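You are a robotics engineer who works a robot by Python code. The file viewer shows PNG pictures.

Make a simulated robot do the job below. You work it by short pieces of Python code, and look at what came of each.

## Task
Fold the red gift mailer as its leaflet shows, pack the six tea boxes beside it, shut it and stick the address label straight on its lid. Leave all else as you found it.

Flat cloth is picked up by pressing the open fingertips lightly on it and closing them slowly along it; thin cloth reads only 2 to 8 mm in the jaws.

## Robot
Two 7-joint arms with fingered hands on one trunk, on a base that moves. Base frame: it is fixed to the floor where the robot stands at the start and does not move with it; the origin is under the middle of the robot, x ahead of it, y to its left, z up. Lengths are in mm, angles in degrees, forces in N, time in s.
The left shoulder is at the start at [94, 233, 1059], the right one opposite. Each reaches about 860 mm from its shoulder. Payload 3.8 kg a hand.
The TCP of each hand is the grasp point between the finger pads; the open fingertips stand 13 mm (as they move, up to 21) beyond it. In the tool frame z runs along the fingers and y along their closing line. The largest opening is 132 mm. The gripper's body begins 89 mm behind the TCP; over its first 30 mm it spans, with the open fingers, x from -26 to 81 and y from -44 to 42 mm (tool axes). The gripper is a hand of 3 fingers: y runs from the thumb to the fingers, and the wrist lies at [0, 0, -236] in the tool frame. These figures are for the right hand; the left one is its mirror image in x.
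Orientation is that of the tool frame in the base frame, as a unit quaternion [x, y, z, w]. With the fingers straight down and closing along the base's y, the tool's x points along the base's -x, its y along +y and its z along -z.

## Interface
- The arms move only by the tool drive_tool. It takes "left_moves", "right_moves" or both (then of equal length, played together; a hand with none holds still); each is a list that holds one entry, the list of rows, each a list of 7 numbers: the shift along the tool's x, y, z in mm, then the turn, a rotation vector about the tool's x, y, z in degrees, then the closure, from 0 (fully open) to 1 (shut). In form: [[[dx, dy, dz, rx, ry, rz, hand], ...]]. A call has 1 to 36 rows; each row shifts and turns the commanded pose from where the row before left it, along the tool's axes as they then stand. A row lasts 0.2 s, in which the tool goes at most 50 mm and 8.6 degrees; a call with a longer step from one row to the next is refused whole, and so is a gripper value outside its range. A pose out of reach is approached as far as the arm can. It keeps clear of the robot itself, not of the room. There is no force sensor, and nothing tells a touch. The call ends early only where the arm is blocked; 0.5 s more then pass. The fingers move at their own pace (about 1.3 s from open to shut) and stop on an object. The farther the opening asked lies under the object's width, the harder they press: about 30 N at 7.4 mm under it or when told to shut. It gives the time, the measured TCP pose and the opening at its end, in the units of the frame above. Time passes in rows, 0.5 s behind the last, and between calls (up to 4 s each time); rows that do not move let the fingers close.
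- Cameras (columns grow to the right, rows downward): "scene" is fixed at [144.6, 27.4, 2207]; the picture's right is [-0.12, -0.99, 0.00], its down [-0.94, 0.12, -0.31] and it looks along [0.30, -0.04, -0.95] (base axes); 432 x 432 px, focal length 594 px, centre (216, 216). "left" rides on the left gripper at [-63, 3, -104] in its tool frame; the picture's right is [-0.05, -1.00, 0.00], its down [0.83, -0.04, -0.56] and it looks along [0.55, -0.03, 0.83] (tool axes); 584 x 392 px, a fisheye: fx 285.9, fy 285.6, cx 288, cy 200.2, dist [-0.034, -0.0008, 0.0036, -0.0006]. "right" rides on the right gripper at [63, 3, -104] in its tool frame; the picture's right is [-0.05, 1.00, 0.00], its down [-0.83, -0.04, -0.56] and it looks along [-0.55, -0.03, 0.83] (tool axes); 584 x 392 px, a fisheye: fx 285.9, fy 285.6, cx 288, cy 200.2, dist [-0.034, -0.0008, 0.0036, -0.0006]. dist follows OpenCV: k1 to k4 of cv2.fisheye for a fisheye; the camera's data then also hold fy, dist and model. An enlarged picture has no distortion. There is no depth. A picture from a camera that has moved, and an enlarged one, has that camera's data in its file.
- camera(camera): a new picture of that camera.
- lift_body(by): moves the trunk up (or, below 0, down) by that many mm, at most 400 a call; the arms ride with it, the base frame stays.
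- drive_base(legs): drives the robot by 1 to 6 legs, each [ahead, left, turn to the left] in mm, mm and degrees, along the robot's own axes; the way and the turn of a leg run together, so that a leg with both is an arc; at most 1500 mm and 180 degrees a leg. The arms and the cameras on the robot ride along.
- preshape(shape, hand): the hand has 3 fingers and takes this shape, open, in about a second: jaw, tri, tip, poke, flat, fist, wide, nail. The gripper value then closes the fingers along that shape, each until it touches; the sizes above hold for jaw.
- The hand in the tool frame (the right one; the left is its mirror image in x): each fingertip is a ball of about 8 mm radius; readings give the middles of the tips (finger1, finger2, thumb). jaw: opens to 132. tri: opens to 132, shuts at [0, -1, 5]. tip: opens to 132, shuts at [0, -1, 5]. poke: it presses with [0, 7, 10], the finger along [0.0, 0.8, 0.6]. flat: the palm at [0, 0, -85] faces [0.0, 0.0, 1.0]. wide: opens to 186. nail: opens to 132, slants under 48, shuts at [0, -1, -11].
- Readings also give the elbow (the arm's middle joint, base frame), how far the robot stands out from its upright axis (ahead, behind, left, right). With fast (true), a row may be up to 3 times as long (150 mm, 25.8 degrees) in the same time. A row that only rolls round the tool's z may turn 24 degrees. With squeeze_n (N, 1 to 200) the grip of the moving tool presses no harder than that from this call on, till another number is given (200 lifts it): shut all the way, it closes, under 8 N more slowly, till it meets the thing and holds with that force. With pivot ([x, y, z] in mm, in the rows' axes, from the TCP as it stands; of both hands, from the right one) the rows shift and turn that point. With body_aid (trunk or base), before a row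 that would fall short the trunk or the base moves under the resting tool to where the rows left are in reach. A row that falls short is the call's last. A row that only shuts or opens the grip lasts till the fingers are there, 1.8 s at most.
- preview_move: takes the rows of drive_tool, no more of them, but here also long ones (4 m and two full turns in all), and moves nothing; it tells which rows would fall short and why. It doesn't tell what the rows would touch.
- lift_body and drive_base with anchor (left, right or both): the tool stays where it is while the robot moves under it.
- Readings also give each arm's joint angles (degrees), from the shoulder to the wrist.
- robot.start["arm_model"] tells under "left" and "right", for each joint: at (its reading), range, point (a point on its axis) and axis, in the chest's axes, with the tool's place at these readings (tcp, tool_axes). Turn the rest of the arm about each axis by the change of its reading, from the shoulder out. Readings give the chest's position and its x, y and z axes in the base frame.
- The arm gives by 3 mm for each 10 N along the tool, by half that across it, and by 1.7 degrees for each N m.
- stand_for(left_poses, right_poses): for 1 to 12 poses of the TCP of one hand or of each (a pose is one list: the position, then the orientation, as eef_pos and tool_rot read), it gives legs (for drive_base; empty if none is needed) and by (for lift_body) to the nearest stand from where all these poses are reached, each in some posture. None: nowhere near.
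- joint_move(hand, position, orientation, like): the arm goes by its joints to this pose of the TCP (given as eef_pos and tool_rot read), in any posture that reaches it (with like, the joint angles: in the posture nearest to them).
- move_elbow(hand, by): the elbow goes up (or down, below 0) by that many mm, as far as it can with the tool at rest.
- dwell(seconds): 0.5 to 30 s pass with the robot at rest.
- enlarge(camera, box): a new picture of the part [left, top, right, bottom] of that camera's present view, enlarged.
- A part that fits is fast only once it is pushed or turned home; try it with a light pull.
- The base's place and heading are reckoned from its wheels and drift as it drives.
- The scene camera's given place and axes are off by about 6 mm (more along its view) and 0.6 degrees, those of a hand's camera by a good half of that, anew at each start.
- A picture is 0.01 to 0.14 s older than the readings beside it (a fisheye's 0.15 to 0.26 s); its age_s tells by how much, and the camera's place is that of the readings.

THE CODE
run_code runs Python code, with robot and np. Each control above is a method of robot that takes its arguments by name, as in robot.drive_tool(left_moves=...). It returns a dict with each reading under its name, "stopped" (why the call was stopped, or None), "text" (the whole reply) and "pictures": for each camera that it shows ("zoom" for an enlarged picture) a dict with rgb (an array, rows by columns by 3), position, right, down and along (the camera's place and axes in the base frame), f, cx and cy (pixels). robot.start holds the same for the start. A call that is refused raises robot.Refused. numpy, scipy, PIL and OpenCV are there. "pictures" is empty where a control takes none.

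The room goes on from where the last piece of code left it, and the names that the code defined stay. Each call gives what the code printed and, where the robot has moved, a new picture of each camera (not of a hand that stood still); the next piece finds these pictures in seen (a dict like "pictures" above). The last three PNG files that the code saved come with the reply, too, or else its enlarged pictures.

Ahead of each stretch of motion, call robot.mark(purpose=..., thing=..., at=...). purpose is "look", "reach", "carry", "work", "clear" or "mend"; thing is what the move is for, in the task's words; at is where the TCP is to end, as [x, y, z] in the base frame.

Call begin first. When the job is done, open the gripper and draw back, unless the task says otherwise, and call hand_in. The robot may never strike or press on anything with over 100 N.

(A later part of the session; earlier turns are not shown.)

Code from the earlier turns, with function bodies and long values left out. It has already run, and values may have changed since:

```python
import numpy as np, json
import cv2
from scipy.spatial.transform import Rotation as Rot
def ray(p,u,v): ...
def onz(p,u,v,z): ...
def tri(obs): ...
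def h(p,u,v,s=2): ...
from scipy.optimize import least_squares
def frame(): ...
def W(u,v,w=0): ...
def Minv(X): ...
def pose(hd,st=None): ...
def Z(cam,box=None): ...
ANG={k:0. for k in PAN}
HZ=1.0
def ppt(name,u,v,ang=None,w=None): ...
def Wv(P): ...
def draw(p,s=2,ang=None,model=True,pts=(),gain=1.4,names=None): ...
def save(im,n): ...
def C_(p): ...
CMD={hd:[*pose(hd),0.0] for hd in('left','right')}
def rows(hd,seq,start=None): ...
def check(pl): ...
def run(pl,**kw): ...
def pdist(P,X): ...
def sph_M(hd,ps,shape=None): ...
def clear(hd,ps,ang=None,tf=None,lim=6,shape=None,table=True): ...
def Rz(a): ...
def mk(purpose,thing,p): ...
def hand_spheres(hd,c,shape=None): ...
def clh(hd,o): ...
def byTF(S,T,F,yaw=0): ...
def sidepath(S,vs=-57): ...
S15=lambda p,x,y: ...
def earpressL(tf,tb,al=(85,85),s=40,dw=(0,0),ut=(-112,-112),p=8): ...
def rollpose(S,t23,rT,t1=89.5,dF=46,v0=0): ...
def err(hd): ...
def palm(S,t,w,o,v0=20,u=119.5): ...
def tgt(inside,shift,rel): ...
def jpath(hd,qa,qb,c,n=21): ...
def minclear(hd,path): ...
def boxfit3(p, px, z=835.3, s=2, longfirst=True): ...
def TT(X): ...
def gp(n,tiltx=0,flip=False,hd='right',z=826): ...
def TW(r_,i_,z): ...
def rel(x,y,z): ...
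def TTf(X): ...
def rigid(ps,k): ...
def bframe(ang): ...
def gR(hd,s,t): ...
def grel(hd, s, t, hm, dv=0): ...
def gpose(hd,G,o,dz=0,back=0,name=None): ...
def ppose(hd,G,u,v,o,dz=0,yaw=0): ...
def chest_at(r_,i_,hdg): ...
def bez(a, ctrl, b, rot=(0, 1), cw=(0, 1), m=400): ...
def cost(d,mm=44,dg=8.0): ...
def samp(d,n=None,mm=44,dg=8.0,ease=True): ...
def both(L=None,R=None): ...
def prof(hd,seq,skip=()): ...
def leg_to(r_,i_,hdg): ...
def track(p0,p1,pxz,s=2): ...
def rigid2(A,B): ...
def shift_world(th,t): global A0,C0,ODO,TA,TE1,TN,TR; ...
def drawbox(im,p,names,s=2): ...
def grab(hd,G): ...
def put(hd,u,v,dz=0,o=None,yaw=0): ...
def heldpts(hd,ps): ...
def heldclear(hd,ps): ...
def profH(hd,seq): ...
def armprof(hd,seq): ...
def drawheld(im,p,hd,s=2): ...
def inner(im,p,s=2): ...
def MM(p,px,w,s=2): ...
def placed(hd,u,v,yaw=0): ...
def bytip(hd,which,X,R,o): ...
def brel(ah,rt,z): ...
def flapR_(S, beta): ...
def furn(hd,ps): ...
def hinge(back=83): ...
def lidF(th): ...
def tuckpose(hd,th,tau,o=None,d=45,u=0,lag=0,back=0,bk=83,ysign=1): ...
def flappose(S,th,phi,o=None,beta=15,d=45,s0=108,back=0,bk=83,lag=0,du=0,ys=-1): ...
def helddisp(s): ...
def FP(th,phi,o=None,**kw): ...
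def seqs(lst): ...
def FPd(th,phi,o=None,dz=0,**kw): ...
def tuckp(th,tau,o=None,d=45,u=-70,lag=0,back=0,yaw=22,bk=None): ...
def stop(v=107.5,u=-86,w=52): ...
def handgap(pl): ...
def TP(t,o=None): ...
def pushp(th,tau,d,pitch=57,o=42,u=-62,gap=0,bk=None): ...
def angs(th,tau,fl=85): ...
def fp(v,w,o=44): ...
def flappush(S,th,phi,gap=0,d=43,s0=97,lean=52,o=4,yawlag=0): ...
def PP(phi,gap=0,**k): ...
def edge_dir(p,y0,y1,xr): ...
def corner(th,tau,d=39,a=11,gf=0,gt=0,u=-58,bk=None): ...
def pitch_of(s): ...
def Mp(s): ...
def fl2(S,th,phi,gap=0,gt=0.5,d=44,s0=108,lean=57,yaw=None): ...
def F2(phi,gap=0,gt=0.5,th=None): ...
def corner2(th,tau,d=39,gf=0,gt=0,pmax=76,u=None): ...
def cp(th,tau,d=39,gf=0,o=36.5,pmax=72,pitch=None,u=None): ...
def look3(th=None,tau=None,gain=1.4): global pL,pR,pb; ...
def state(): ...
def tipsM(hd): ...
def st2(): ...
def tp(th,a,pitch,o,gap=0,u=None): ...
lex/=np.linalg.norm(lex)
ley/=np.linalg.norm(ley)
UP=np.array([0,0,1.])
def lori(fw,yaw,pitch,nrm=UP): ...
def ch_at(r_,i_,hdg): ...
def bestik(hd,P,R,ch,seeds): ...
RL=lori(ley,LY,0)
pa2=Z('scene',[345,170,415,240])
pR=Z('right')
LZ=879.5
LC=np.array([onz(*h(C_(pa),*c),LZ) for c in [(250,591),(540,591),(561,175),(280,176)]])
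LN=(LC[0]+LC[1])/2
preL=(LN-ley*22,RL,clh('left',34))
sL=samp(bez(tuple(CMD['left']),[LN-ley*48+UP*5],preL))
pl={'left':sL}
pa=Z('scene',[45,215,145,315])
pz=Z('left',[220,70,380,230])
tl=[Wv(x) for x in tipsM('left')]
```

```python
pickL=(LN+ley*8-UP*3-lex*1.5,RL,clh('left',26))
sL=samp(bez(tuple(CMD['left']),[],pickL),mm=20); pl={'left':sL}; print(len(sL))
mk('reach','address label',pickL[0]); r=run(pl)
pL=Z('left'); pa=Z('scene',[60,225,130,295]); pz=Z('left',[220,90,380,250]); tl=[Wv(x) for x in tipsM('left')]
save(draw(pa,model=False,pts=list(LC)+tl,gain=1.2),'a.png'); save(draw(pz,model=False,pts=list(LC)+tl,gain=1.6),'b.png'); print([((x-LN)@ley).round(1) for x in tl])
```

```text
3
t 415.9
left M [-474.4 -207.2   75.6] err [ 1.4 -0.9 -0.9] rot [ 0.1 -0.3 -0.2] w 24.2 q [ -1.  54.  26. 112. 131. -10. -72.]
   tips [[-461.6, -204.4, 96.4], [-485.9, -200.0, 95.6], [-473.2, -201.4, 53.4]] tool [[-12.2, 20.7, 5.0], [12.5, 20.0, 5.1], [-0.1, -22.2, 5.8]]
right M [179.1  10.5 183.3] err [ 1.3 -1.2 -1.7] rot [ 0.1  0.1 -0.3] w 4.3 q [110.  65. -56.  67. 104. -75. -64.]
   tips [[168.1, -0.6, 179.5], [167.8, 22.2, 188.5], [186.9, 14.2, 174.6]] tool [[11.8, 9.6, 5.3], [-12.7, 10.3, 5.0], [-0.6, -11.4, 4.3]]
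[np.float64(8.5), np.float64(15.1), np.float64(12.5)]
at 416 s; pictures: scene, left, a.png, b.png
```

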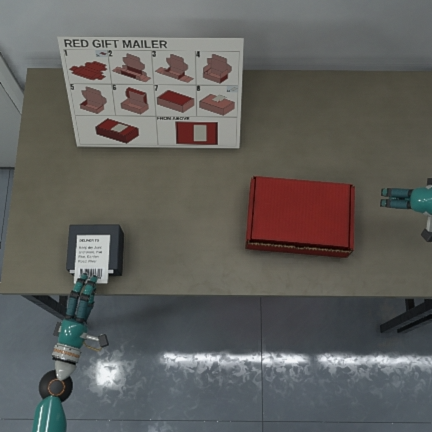

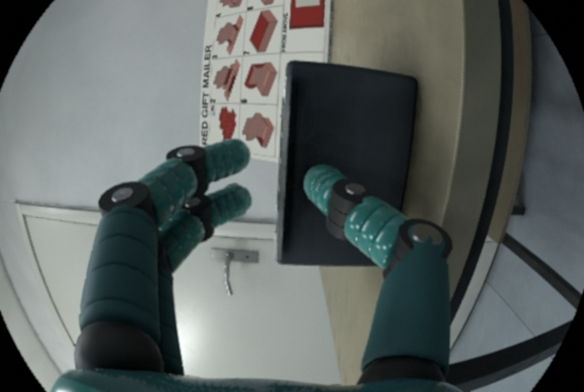

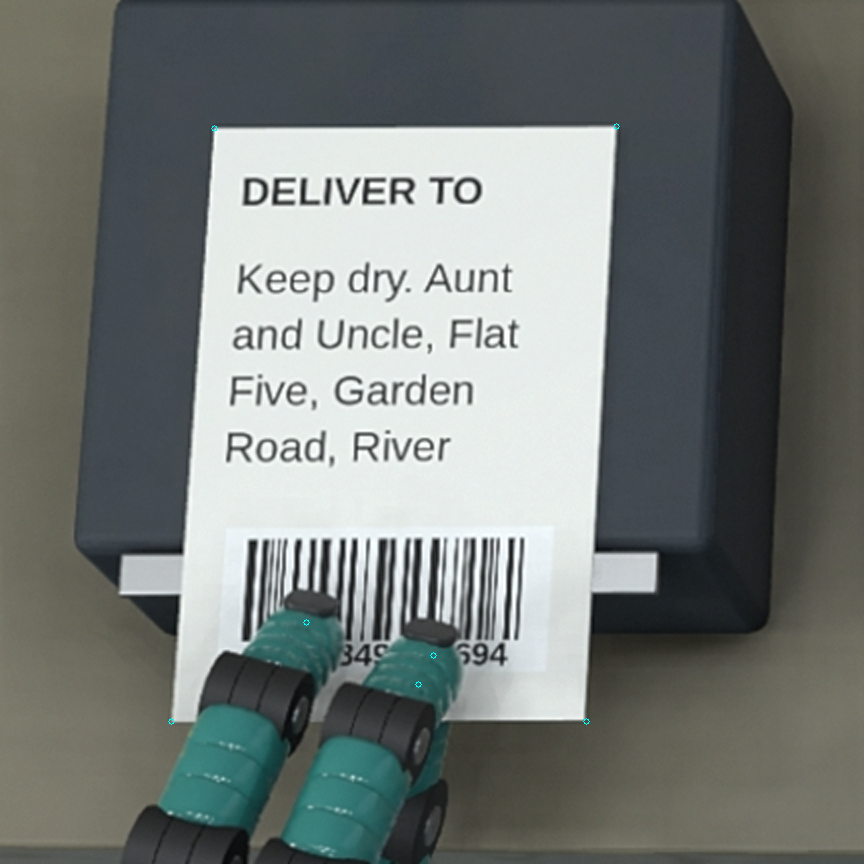

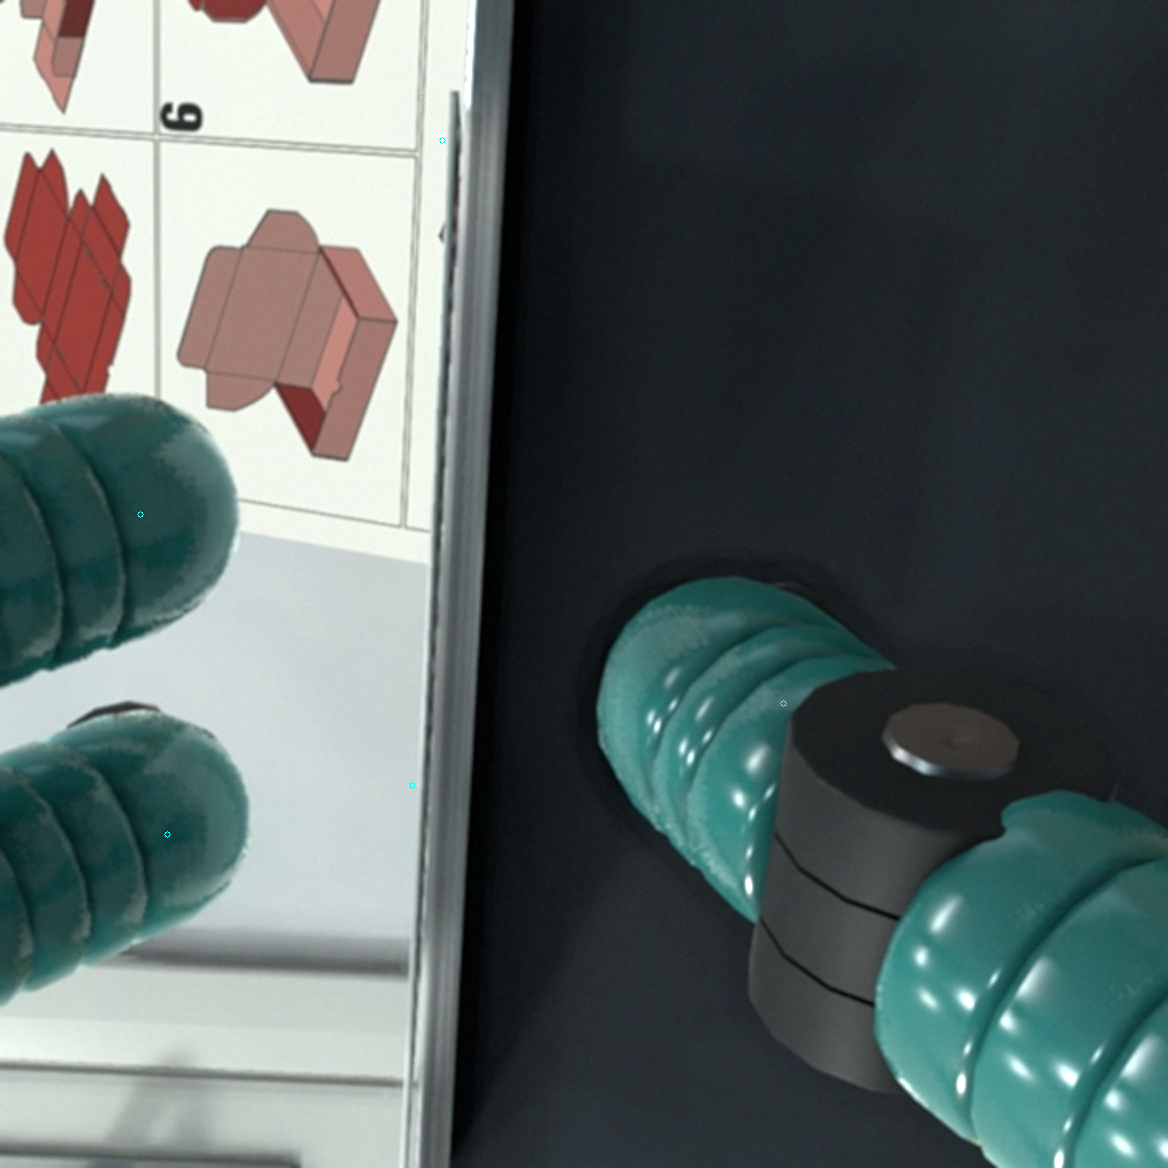

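```python
P=pickL[0]
r=run({'left':[(P,RL,1.0),(P,RL,1.0)]},squeeze_n=20)
mk('carry','address label',P-ley*22+UP*16)
r=run({'left':[(P-ley*3+UP*2,RL,1.0),(P-ley*9+UP*6,RL,1.0),(P-ley*22+UP*16,RL,1.0)]})
pL=Z('left'); pa=Z('scene',[55,220,135,300]); tl=[Wv(x) for x in tipsM('left')]
save(draw(pa,model=False,pts=list(LC)+tl,gain=1.2),'a.png'); save(draw(pL,model=False,gain=1.4),'b.png')
```

```text
t 417.6
left M [-474.1 -207.4   75.8] err [ 1.7 -1.2 -0.7] rot [ 0.1 -0.3 -0.2] w 0.1 q [ -1.  54.  26. 112. 131. -10. -72.]
   tips [[-460.9, -204.9, 82.1], [-485.2, -201.4, 83.0], [-473.1, -205.4, 70.8]] tool [[-12.6, 6.2, 4.8], [11.9, 7.2, 4.0], [-0.6, -5.0, 2.1]]
right M [179.2  10.5 183.4] err [ 1.4 -1.1 -1.6] rot [ 0.2  0.1 -0.2] w 4.3 q [110.  65. -56.  67. 104. -75. -64.]
   tips [[168.2, -0.6, 179.5], [167.9, 22.2, 188.6], [187.0, 14.3, 174.8]] tool [[11.8, 9.6, 5.3], [-12.7, 10.3, 5.0], [-0.6, -11.4, 4.3]]
t 418.7
left M [-472.1 -229.6   92.9] err [ 1.7 -1.4  0.4] rot [-0.1 -0.3 -0.3] w 0.1 q [ -6.  55.  30. 116. 132. -10. -70.]
   tips [[-458.9, -227.1, 99.2], [-483.2, -223.5, 100.0], [-471.1, -227.6, 87.9]] tool [[-12.6, 6.2, 4.8], [11.9, 7.2, 4.0], [-0.6, -5.0, 2.1]]
right M [179.2  10.4 183.4] err [ 1.5 -1.2 -1.6] rot [ 0.2  0.1 -0.2] w 4.3 q [110.  65. -56.  67. 104. -75. -64.]
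   tips [[168.2, -0.7, 179.5], [167.9, 22.1, 188.6], [187.0, 14.2, 174.8]] tool [[11.8, 9.6, 5.3], [-12.7, 10.3, 5.0], [-0.6, -11.4, 4.3]]
at 419 s; pictures: scene, left, a.png, b.png
```

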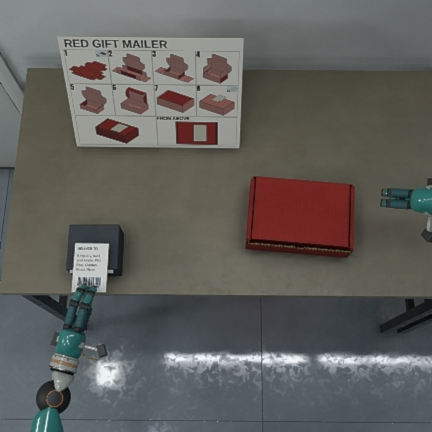

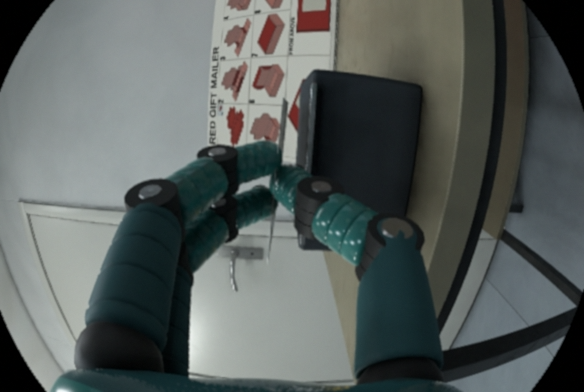

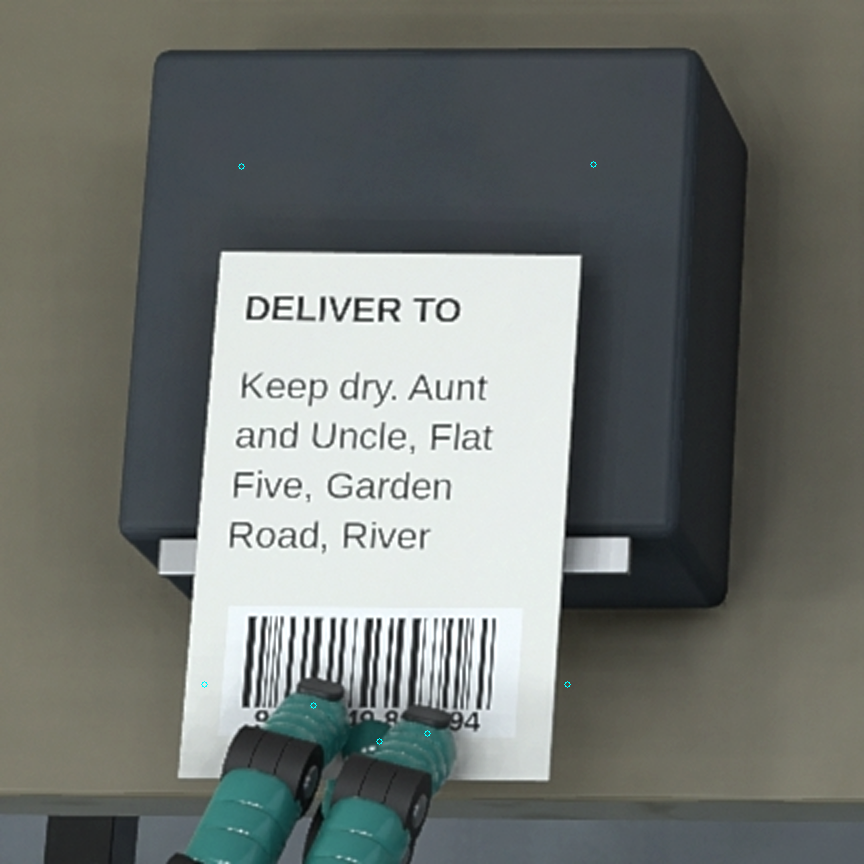

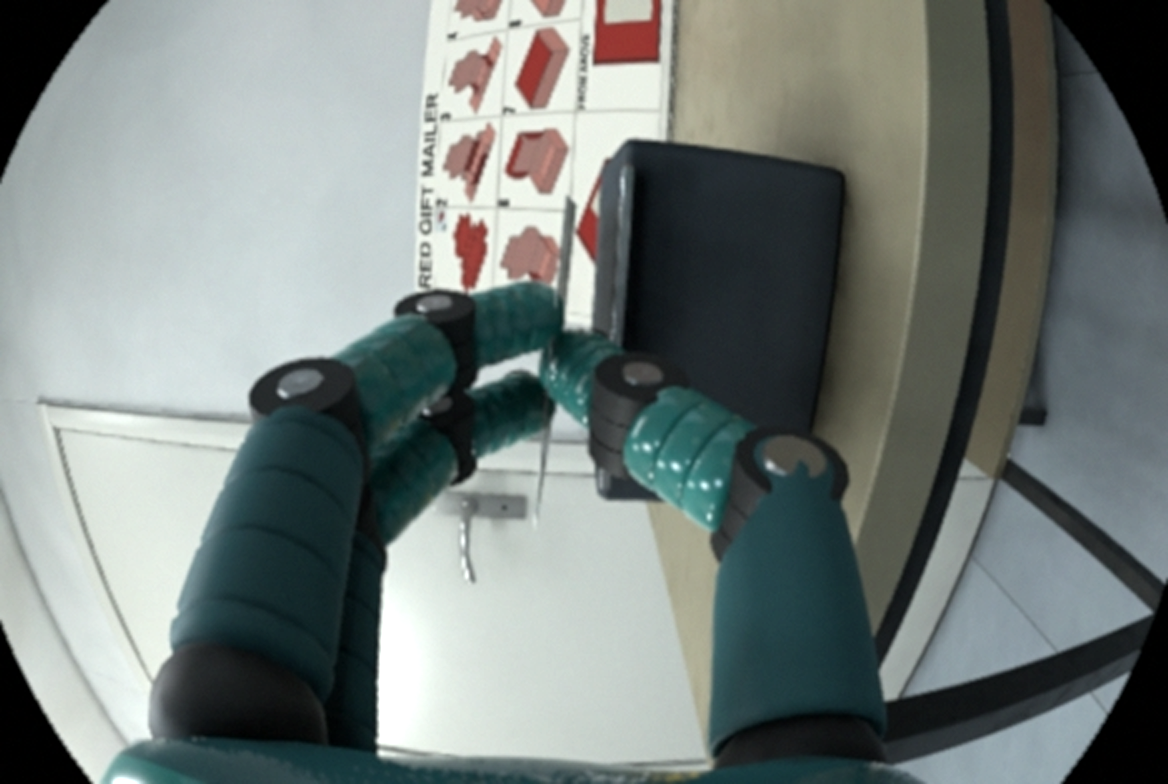

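```python
pz=Z('left',[195,90,375,270]); pb=Z('scene',[240,160,380,300])
p_,R_=pose('left')
LW,LL=76.3,114.4
LCh=np.array([onz(*h(C_(pa),*c),p_[2]+0.3) for c in [(179,778),(549,780),(581,255),(221,252)]]); print(np.linalg.norm(LCh-np.roll(LCh,-1,0),axis=1).round(1)); LT=(LCh-p_)@R_; print(LT.round(1))
save(draw(pz,model=False,pts=list(LCh),gain=1.5),'a.png')
save(draw(pb,model=False,pts=[Wv(ppt('lid',u_,v_,w=HZ-1.5)) for u_ in(-113,113) for v_ in(153,307)],gain=1.6),'b.png')
pf=Z('scene',[165,110,225,155]); save(draw(pf,model=False,gain=1.3),'c.png')
```

```text
[ 77.  113.3  76.9 113.6]
[[ 3.570e+01  5.000e-01 -1.690e+01]
 [-3.870e+01  1.000e-01  2.800e+00]
 [-9.400e+00  3.000e-01  1.123e+02]
 [ 6.500e+01  6.000e-01  9.280e+01]]
at 419 s; pictures: a.png, b.png, c.png
```

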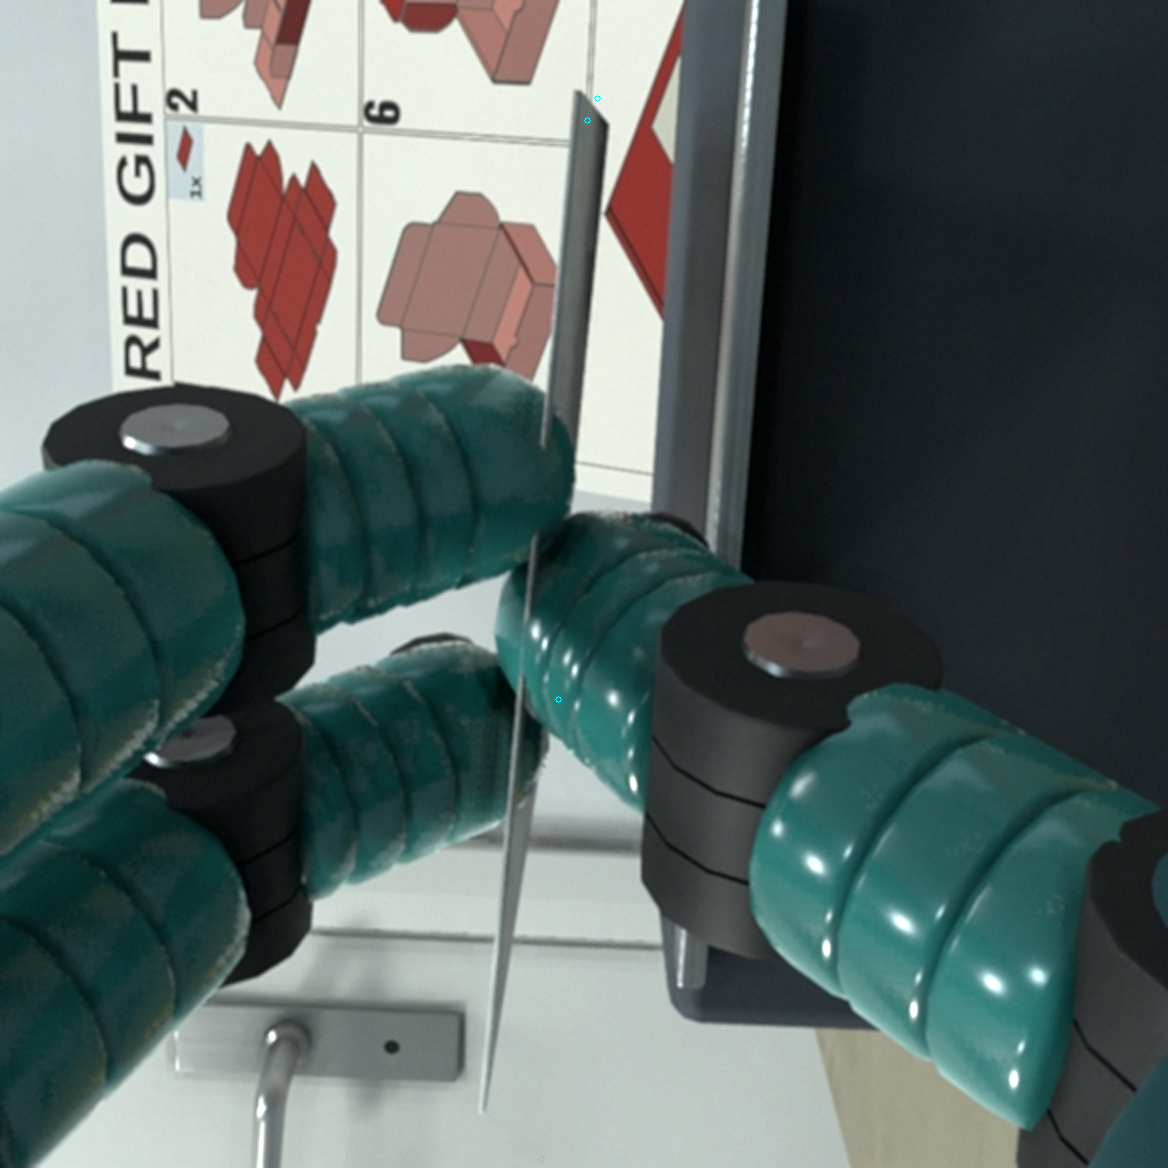

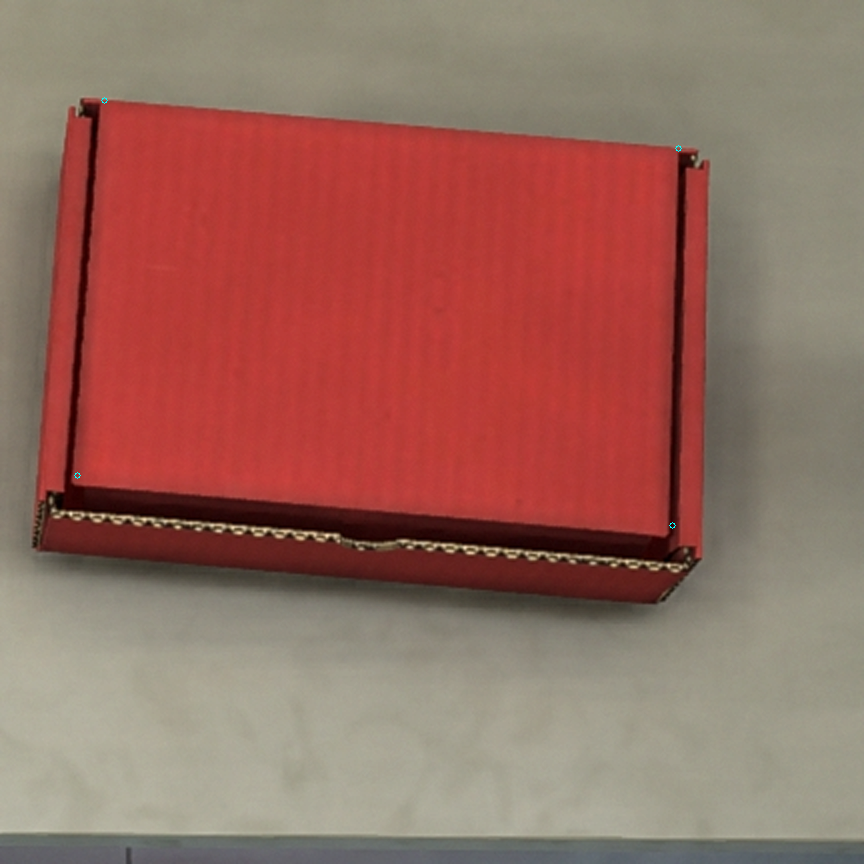

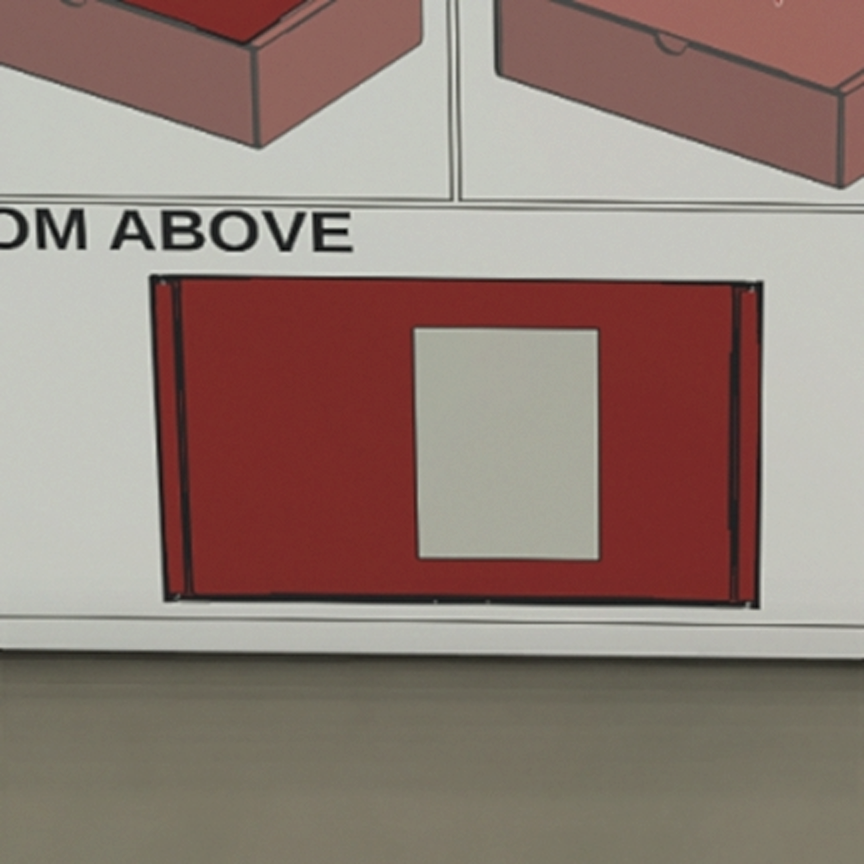

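```python
Hm=cv2.getPerspectiveTransform(np.float32([(151,275),(763,282),(759,607),(165,601)]),np.float32([(-125.5,81.5),(125.5,81.5),(125.5,-81.5),(-125.5,-81.5)]))
print(cv2.perspectiveTransform(np.float32([[(414,327),(599,328),(600,560),(418,558),(181,279),(735,285),(731,599),(190,594)]]),Hm)[0].round(1))
LM=np.array([[-LW/2,0,0],[LW/2,0,0],[LW/2,LL,0],[-LW/2,LL,0]])   # label's own axes: x right, y to the far end, z up
def fitlabel(picks,x0,hand=True):
    p_,R_=pose('left')
    def res(x):
        R=Rot.from_rotvec(x[3:]).as_matrix()@x0[1]; X=x0[0]+x[:3]+LM@R.T; r=[]
        for p,px,k,wt in picks:
            o,d=ray(*h(C_(p),*px)); r+=list(wt*np.cross(X[k]-o,d))
        if hand: r+=[2*((p_+R_@[0,0.5,3]-X[0])@R[:,2])]
        return np.array(r)
    so=least_squares(res,np.zeros(6)); x=so.x; print('res',np.linalg.norm(so.fun[:3*len(picks)].reshape(-1,3),axis=1).round(1))
    return x0[0]+x[:3],Rot.from_rotvec(x[3:]).as_matrix()@x0[1]
x0=((LCh[0]+LCh[1])/2,np.array([lex,np.cross(UP,lex),UP]).T)
pk=[(pa,c,k,1) for k,c in enumerate([(179,778),(549,780),(581,255),(221,252)])]+[(pz,(577,92),1,.7),(pz,(608,125),2,.7),(pz,(483,1112),0,.7)]
Lp,LR=fitlabel(pk,x0); print(LR.round(3)); 
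Lh=(R_.T@(Lp-p_),R_.T@LR); print(Lh[0].round(1),((Lp+LM@LR.T-p_)@R_).round(1))
# lid top from the scene picture
lidc=np.array([MM(pb,c,76) for c in [(72,485),(672,535),(678,148),(100,100)]]); print(lidc)
```

```text
[[ -18.2   57.6]
 [  58.1   58.1]
 [  58.2  -58.2]
 [ -18.4  -58.1]
 [-113.3   79.7]
 [ 114.    79.9]
 [ 113.6  -77.5]
 [-114.8  -77.8]]
res [0.4 0.4 0.3 0.3 1.3 0.5 2.4]
[[-0.116  0.993  0.019]
 [-0.992 -0.115 -0.044]
 [-0.041 -0.024  0.999]]
[-2.2  1.3 -7. ] [[ 34.6   3.1 -17.1]
 [-39.   -0.4   3. ]
 [ -8.6  -3.  113.3]
 [ 64.9   0.5  93.2]]
[[-114.8  -74.5   76. ]
 [ 113.   -74.1   76. ]
 [ 112.6   83.6   76. ]
 [-114.6   83.8   76. ]]
at 419 s; pictures: none, as the robot has not moved
```

```python
ANG.update(angs(-1,84,95)); LU,LV=19.0,3.7
def lpose(tilt,dz=0,du=0,dv=0,yaw=0):
    t=np.radians(tilt); Rl=Rz(yaw)@np.array([[1,0,0],[0,np.cos(t),-np.sin(t)],[0,np.sin(t),np.cos(t)]]).T
    far=np.array([LU+du,LV+LL/2+dv,75.8+dz]); near=far-Rl[:,1]*LL
    R=frame()@Rl@Lh[1].T; return (Wv(near)-R@Lh[0],R,1.0)
for c_ in(1.0,0.97,0.94,0.92,0.9): S_,N_=hand_spheres('left',c_); print(c_,S_[0].round(1),S_[N_.index('thtip')].round(1) if isinstance(N_,list) else S_[list(N_).index('thtip')].round(1))
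for tilt in(17,19,21,23):
    P=lpose(tilt); print(tilt,Mp(P),clear('left',(P[0],P[1],0.97),lim=9))
```

```text
1.0 [-12.   -0.5   2.    8. ] [ 0.  -1.   0.5  8. ]
0.97 [-12.   10.8   5.5   8. ] [  0.  -11.8   4.2   8. ]
0.94 [-12.   13.6   5.5   8. ] [  0.  -14.6   4.2   8. ]
0.92 [-12.   15.4   5.5   8. ] [  0.  -16.4   4.2   8. ]
0.9 [-12.   17.3   5.5   8. ] [  0.  -18.3   4.2   8. ]
17 (array([ 19., -42., 106.]), array([ 0.26,  0.93, -0.25]), array([-0.05,  0.27,  0.96]), 1.0) {'front/thl1': -10.0, 'front/thl2': 6.0, 'lid/thl0': 3.6, 'lid/thl1': -1.0, 'tuck/thl0': 6.1, 'tuck/thl1': -1.0}
19 (array([ 19., -41., 110.]), array([ 0.26,  0.92, -0.28]), array([-0.05,  0.3 ,  0.95]), 1.0) {'front/thl1': -4.9, 'front/thl2': 8.1, 'lid/thl0': 7.8, 'lid/thl1': 2.7, 'tuck/thl1': 2.7}
21 (array([ 19., -39., 113.]), array([ 0.26,  0.91, -0.31]), array([-0.05,  0.34,  0.94]), 1.0) {'front/thl1': 0.2, 'lid/thl1': 6.8, 'tuck/thl1': 6.8}
23 (array([ 19., -38., 117.]), array([ 0.26,  0.9 , -0.35]), array([-0.05,  0.37,  0.93]), 1.0) {'front/thl1': 4.6}
at 419 s; pictures: none, as the robot has not moved
```

```python
TILT=23; hov=lpose(TILT,dz=12)
a=tuple(CMD['left']); aM=Minv(a[0])
sL=samp(bez(a,[W(aM[0]+30,aM[1],170),W(-120,-70,190),W(19,-40,175)],hov,rot=(0.2,0.9)),mm=42); pl={'left':sL}; check(pl)
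def labM(s): return np.array([Minv(x) for x in s[0]+(Lh[0]+LM@Lh[1].T)@s[1].T])
print([round(labM(s)[:,2].min()) for s in sL],[round(min(list(clear('left',(s[0],s[1],.97),lim=60).values())+[60])) for s in sL],[furn('left',s)['disp'][0] for s in sL], handgap(both(sL,[tuple(CMD['right'])]))[-3:])
mk('carry','address label',hov[0]); r=run(pl)
pb=Z('scene',[240,160,380,300]); pL=Z('left'); pR=Z('right')
Xl=[Wv(x) for x in labM(pose('left'))]
save(draw(pb,model=False,pts=Xl,gain=1.3),'a.png'); save(draw(pL,names=['lid','front'],pts=Xl),'b.png'); save(draw(pR,names=['lid','front'],pts=Xl),'c.png')
```

```text
left 15 rows; ik err 559.6 margin 0 q [-42. 147.  57. 110. 164.  45. -35.] elbow [-414. -428.  362.]
every row is in reach
left fingertips at the last pose, as now bent (base frame): [[524.0, -258.0, 935.0], [533.0, -236.0, 933.0], [523.0, -246.0, 924.0]]
[105, 125, 138, 145, 148, 149, 149, 148, 146, 142, 138, 131, 120, 105, 88] [60, 60, 60, 60, 60, 60, 60, 60, 60, 60, 60, 59, 51, 34, 16] [42, 51, 56, 70, 96, 125, 143, 167, 196, 228, 261, 295, 327, 353, 355] [167, 136, 133]
t 423.0
left M [ 21.3 -41.2 130.6] err [ 2.5 -3.1  2.1] rot [ 0.1 -0.1  0.1] w 0.1 q [ 70.   7. -19. 106.  -4. -74.  31.]
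   tips [[34.4, -37.5, 136.5], [10.5, -32.2, 134.2], [22.7, -41.3, 125.3]] tool [[-12.6, 6.2, 4.8], [11.9, 7.2, 4.0], [-0.6, -5.0, 2.1]]
right M [179.   10.5 183.5] err [ 1.2 -1.2 -1.5] rot [ 0.2  0.1 -0.2] w 4.3 q [110.  65. -56.  67. 104. -75. -64.]
   tips [[168.0, -0.6, 179.6], [167.7, 22.2, 188.7], [186.8, 14.2, 174.9]] tool [[11.8, 9.6, 5.3], [-12.7, 10.3, 5.0], [-0.6, -11.4, 4.3]]
at 423 s; pictures: scene, left, a.png, b.png, c.png
```

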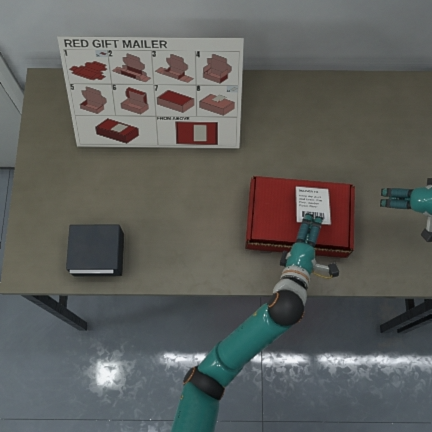

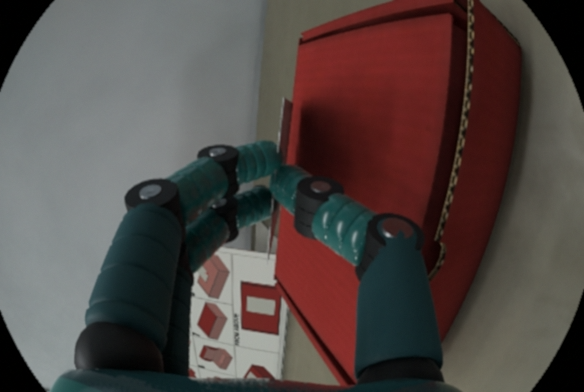

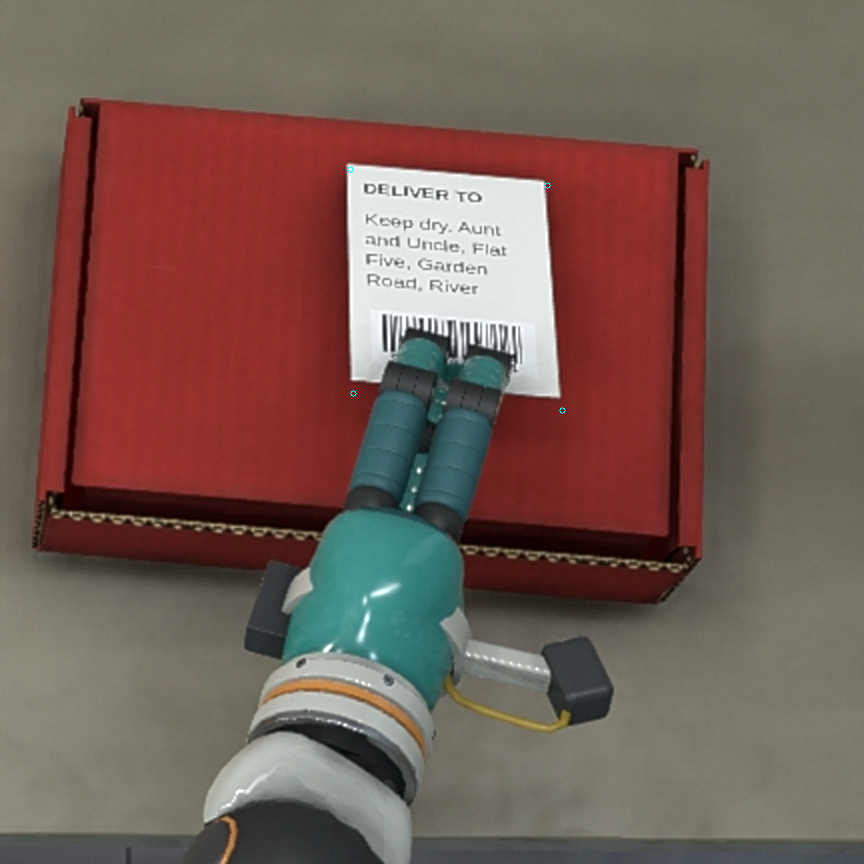

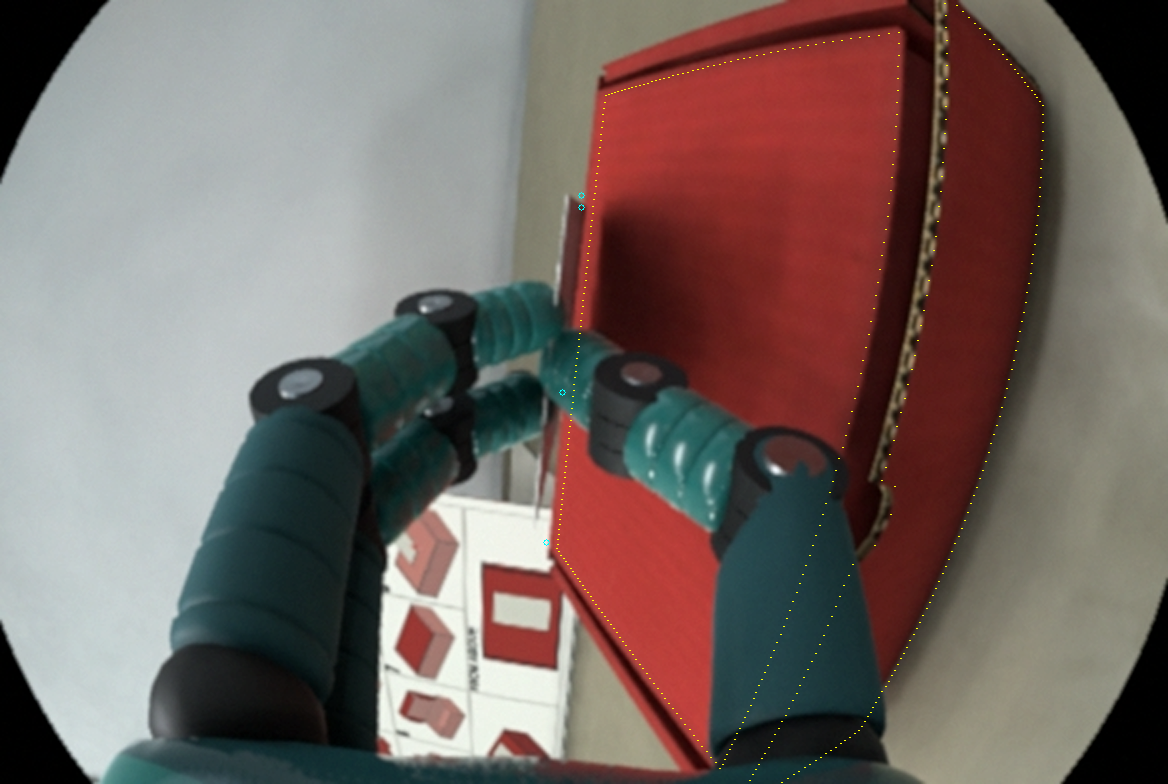

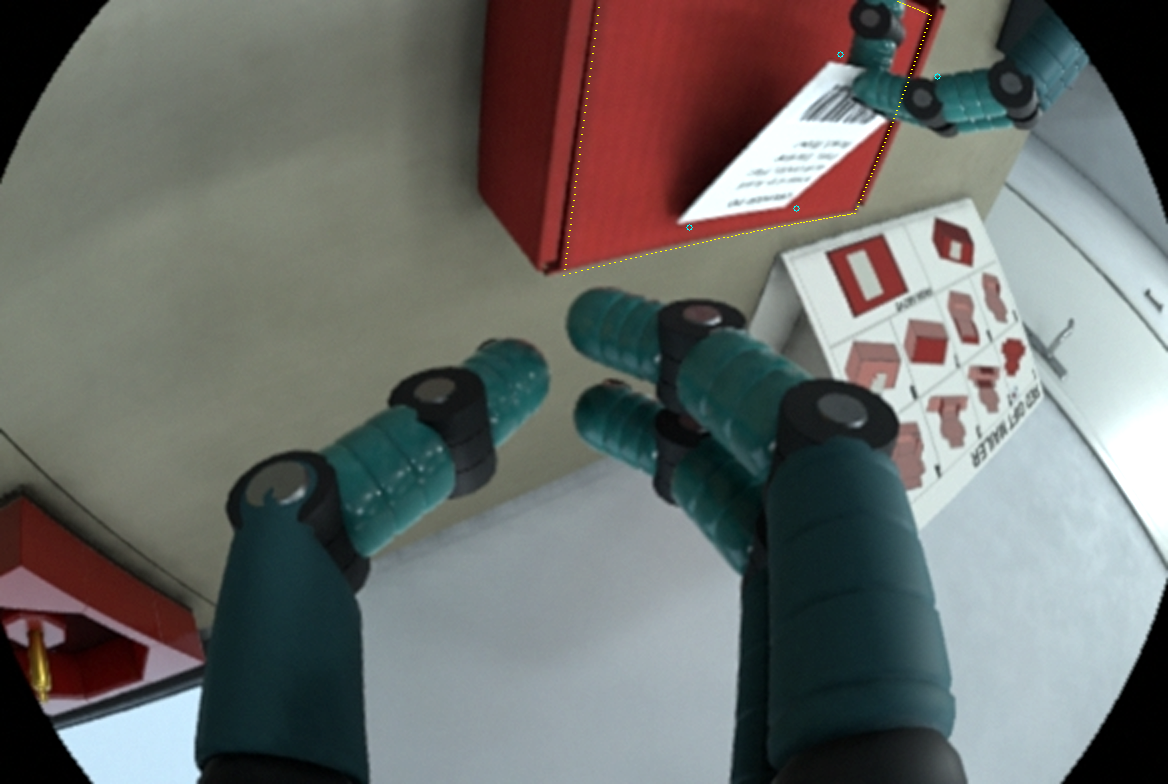

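```python
ps_=Z('scene',[285,175,345,235]); pr=Z('right',[320,10,460,150]); pz=Z('left',[195,90,375,270])
save(draw(ps_,model=False,pts=Xl,gain=1.2),'a.png'); save(draw(pr,names=['lid'],pts=Xl,gain=1.1),'b.png'); save(draw(pz,names=['lid'],pts=Xl,gain=1.5),'c.png'); print(labM(pose('left')).round(1))
```

```text
[[-16.7 -47.6 134.5]
 [ 59.6 -47.5 134.6]
 [ 59.5  57.9  90. ]
 [-16.8  57.7  89.9]]
at 423 s; pictures: a.png, b.png, c.png
```

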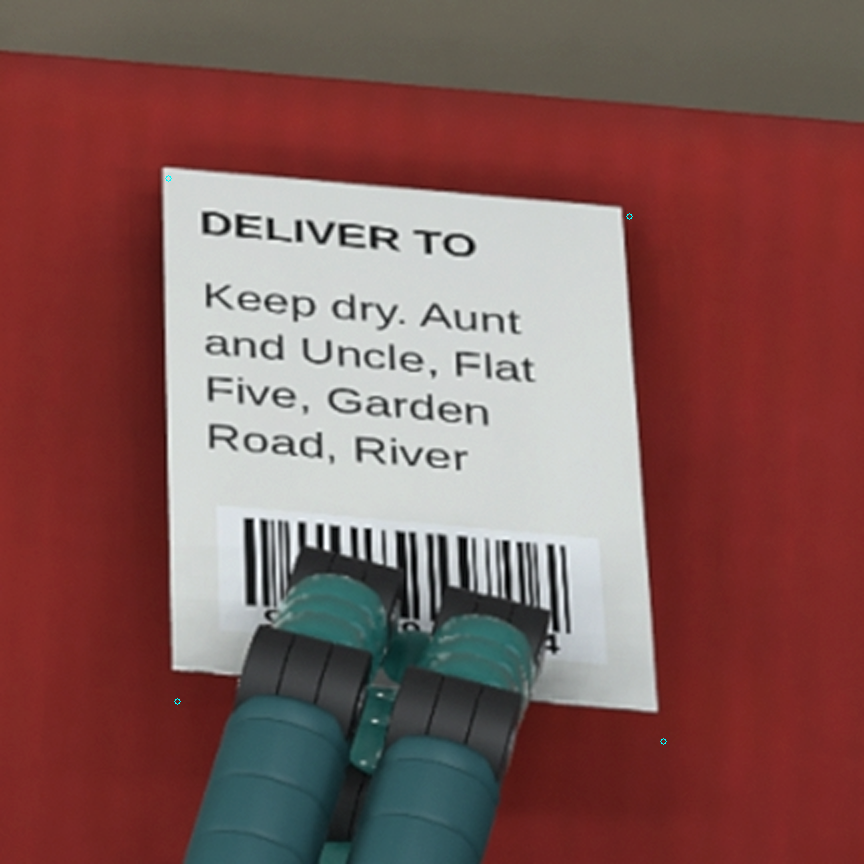

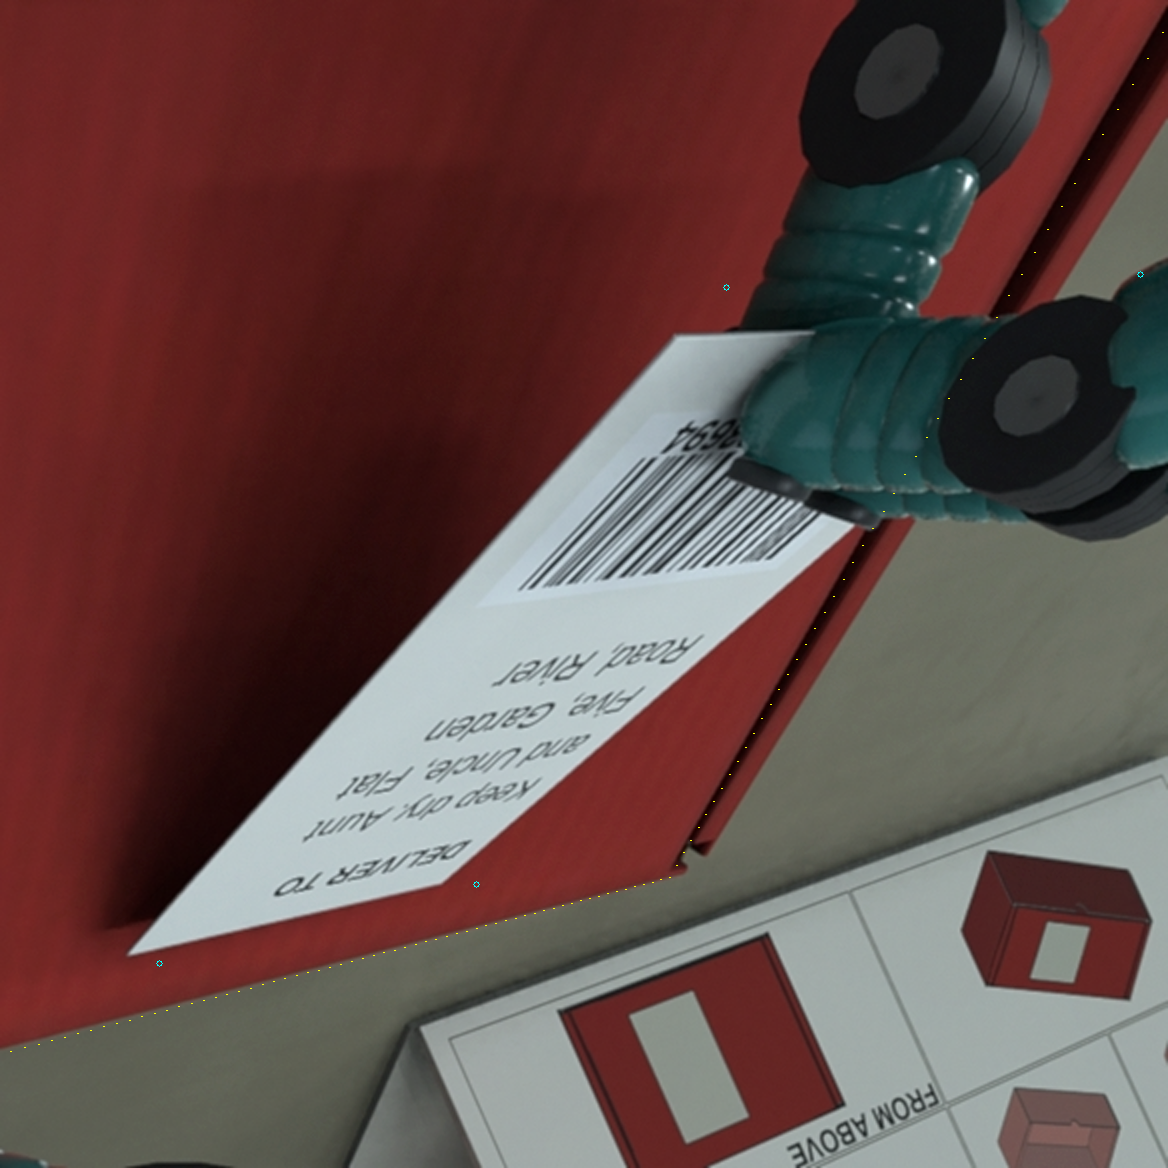

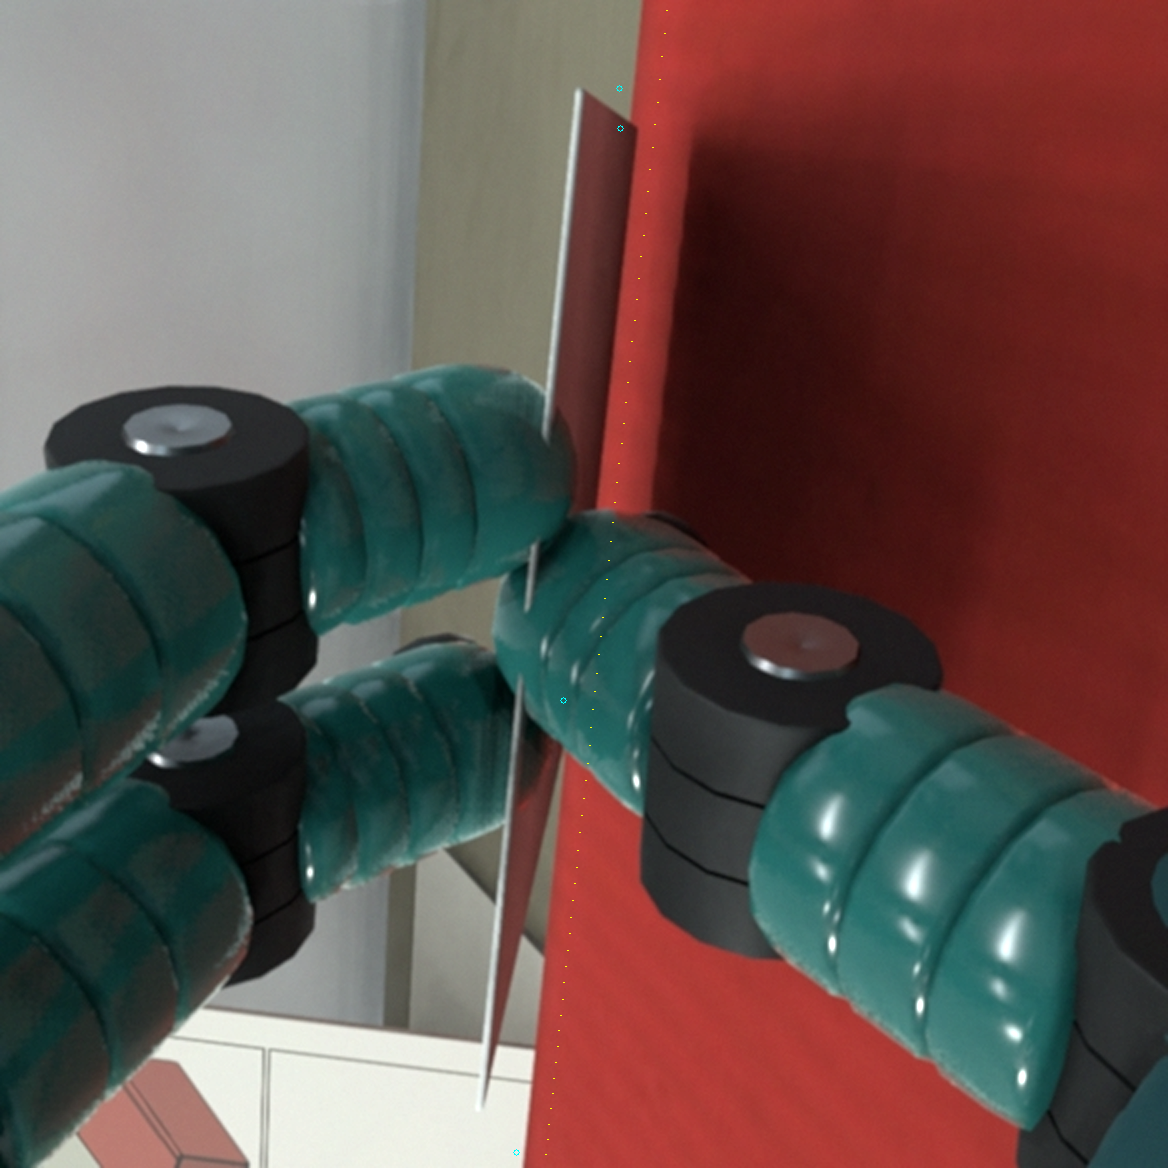

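```python
p_,R_=pose('left'); x0=(p_+R_@Lh[0],R_@Lh[1])
pk=[(ps_,c,k,1) for k,c in enumerate([(172,669),(658,712),(622,208),(163,167)])]+[(pr,(677,335),1,1),(pr,(127,956),2,1),(pr,(443,885),3,1)]
Lp,LR=fitlabel(pk,x0,hand=False); LX=np.array([Minv(x) for x in Lp+LM@LR.T]); print(LX.round(1))
ex_=frame().T@LR[:,0]; ey_=frame().T@LR[:,1]; print('yaw',np.degrees(np.arctan2(ex_[1],ex_[0])),'roll',np.degrees(np.arcsin(ex_[2])),'tilt',np.degrees(np.arcsin(-ey_[2])))
print('lid back edge',MM(ps_,(2,51),76),MM(ps_,(862,123),76))
def rthumb(u,v,w,o=28,s=24,t=20): return bytip('right','th',W(u,v,w),frame()@gR('right',s,t),o)
```

```text
res [0.1 0.4 0.5 0.3 0.6 0.5 0.2]
[[-17.2 -41.5 131.8]
 [ 59.1 -42.1 131.2]
 [ 59.5  61.5  82.7]
 [-16.8  62.1  83.2]]
yaw -0.43700983119857395 roll -0.4316556887494234 tilt 25.128061552267734
lid back edge [-44.2  83.8  76. ] [100.6  83.6  76. ]
at 423 s; pictures: none, as the robot has not moved
```

```python
a=tuple(CMD['left']); farc=(Lp+LR[:,1]*LL); Rc_=Rz(0.4)
setL=(farc+Rc_@(a[0]-farc)+frame()@np.array([-2.3,-2.0,-10.0]),Rc_@a[1],1.0)
hovR=rthumb(19,50.5,97)
sR=samp(bez(tuple(CMD['right']),[W(40,45,175)],hovR),mm=36); sL=samp(bez(a,[],setL),n=len(sR)); pl=both(sL,sR)
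print(robot.preview_move(**{hd+'_moves':[rows(hd,s)] for hd,s in pl.items()})['text']); print(handgap(pl))
LXs=LX+[-2.3,-1,-7.5]; LXs[:2]+=[0,-1,-2.5]
for s in sR[-3:]+[rthumb(19,53.3,88.3)]:
    X,rr,N=sph_M('right',s,None); d=pdist(LXs,X)-rr; o={}
    for n_,dd in zip(N,d):
        if dd<15: o[n_]=min(o.get(n_,99),round(float(dd),1))
    print(o)
```

```text
every row is in reach
left fingertips at the last pose, as now bent (base frame): [[522.0, -256.0, 925.0], [532.0, -234.0, 923.0], [521.0, -244.0, 914.0]]
right fingertips at the last pose, as now bent (base frame): [[602.0, -231.0, 903.0], [624.0, -236.0, 911.0], [611.0, -253.0, 900.0]]
[119, 93, 72, 59, 54, 23, 8]
{}
{}
{'f1tip': 10.7, 'f1l0': 14.8, 'thtip': 6.9, 'thl0': 8.7}
{'f1tip': 4.0, 'f1l0': 8.1, 'thtip': 0.0, 'thl0': 1.9, 'thl1': 11.2}
at 423 s; pictures: scene
```

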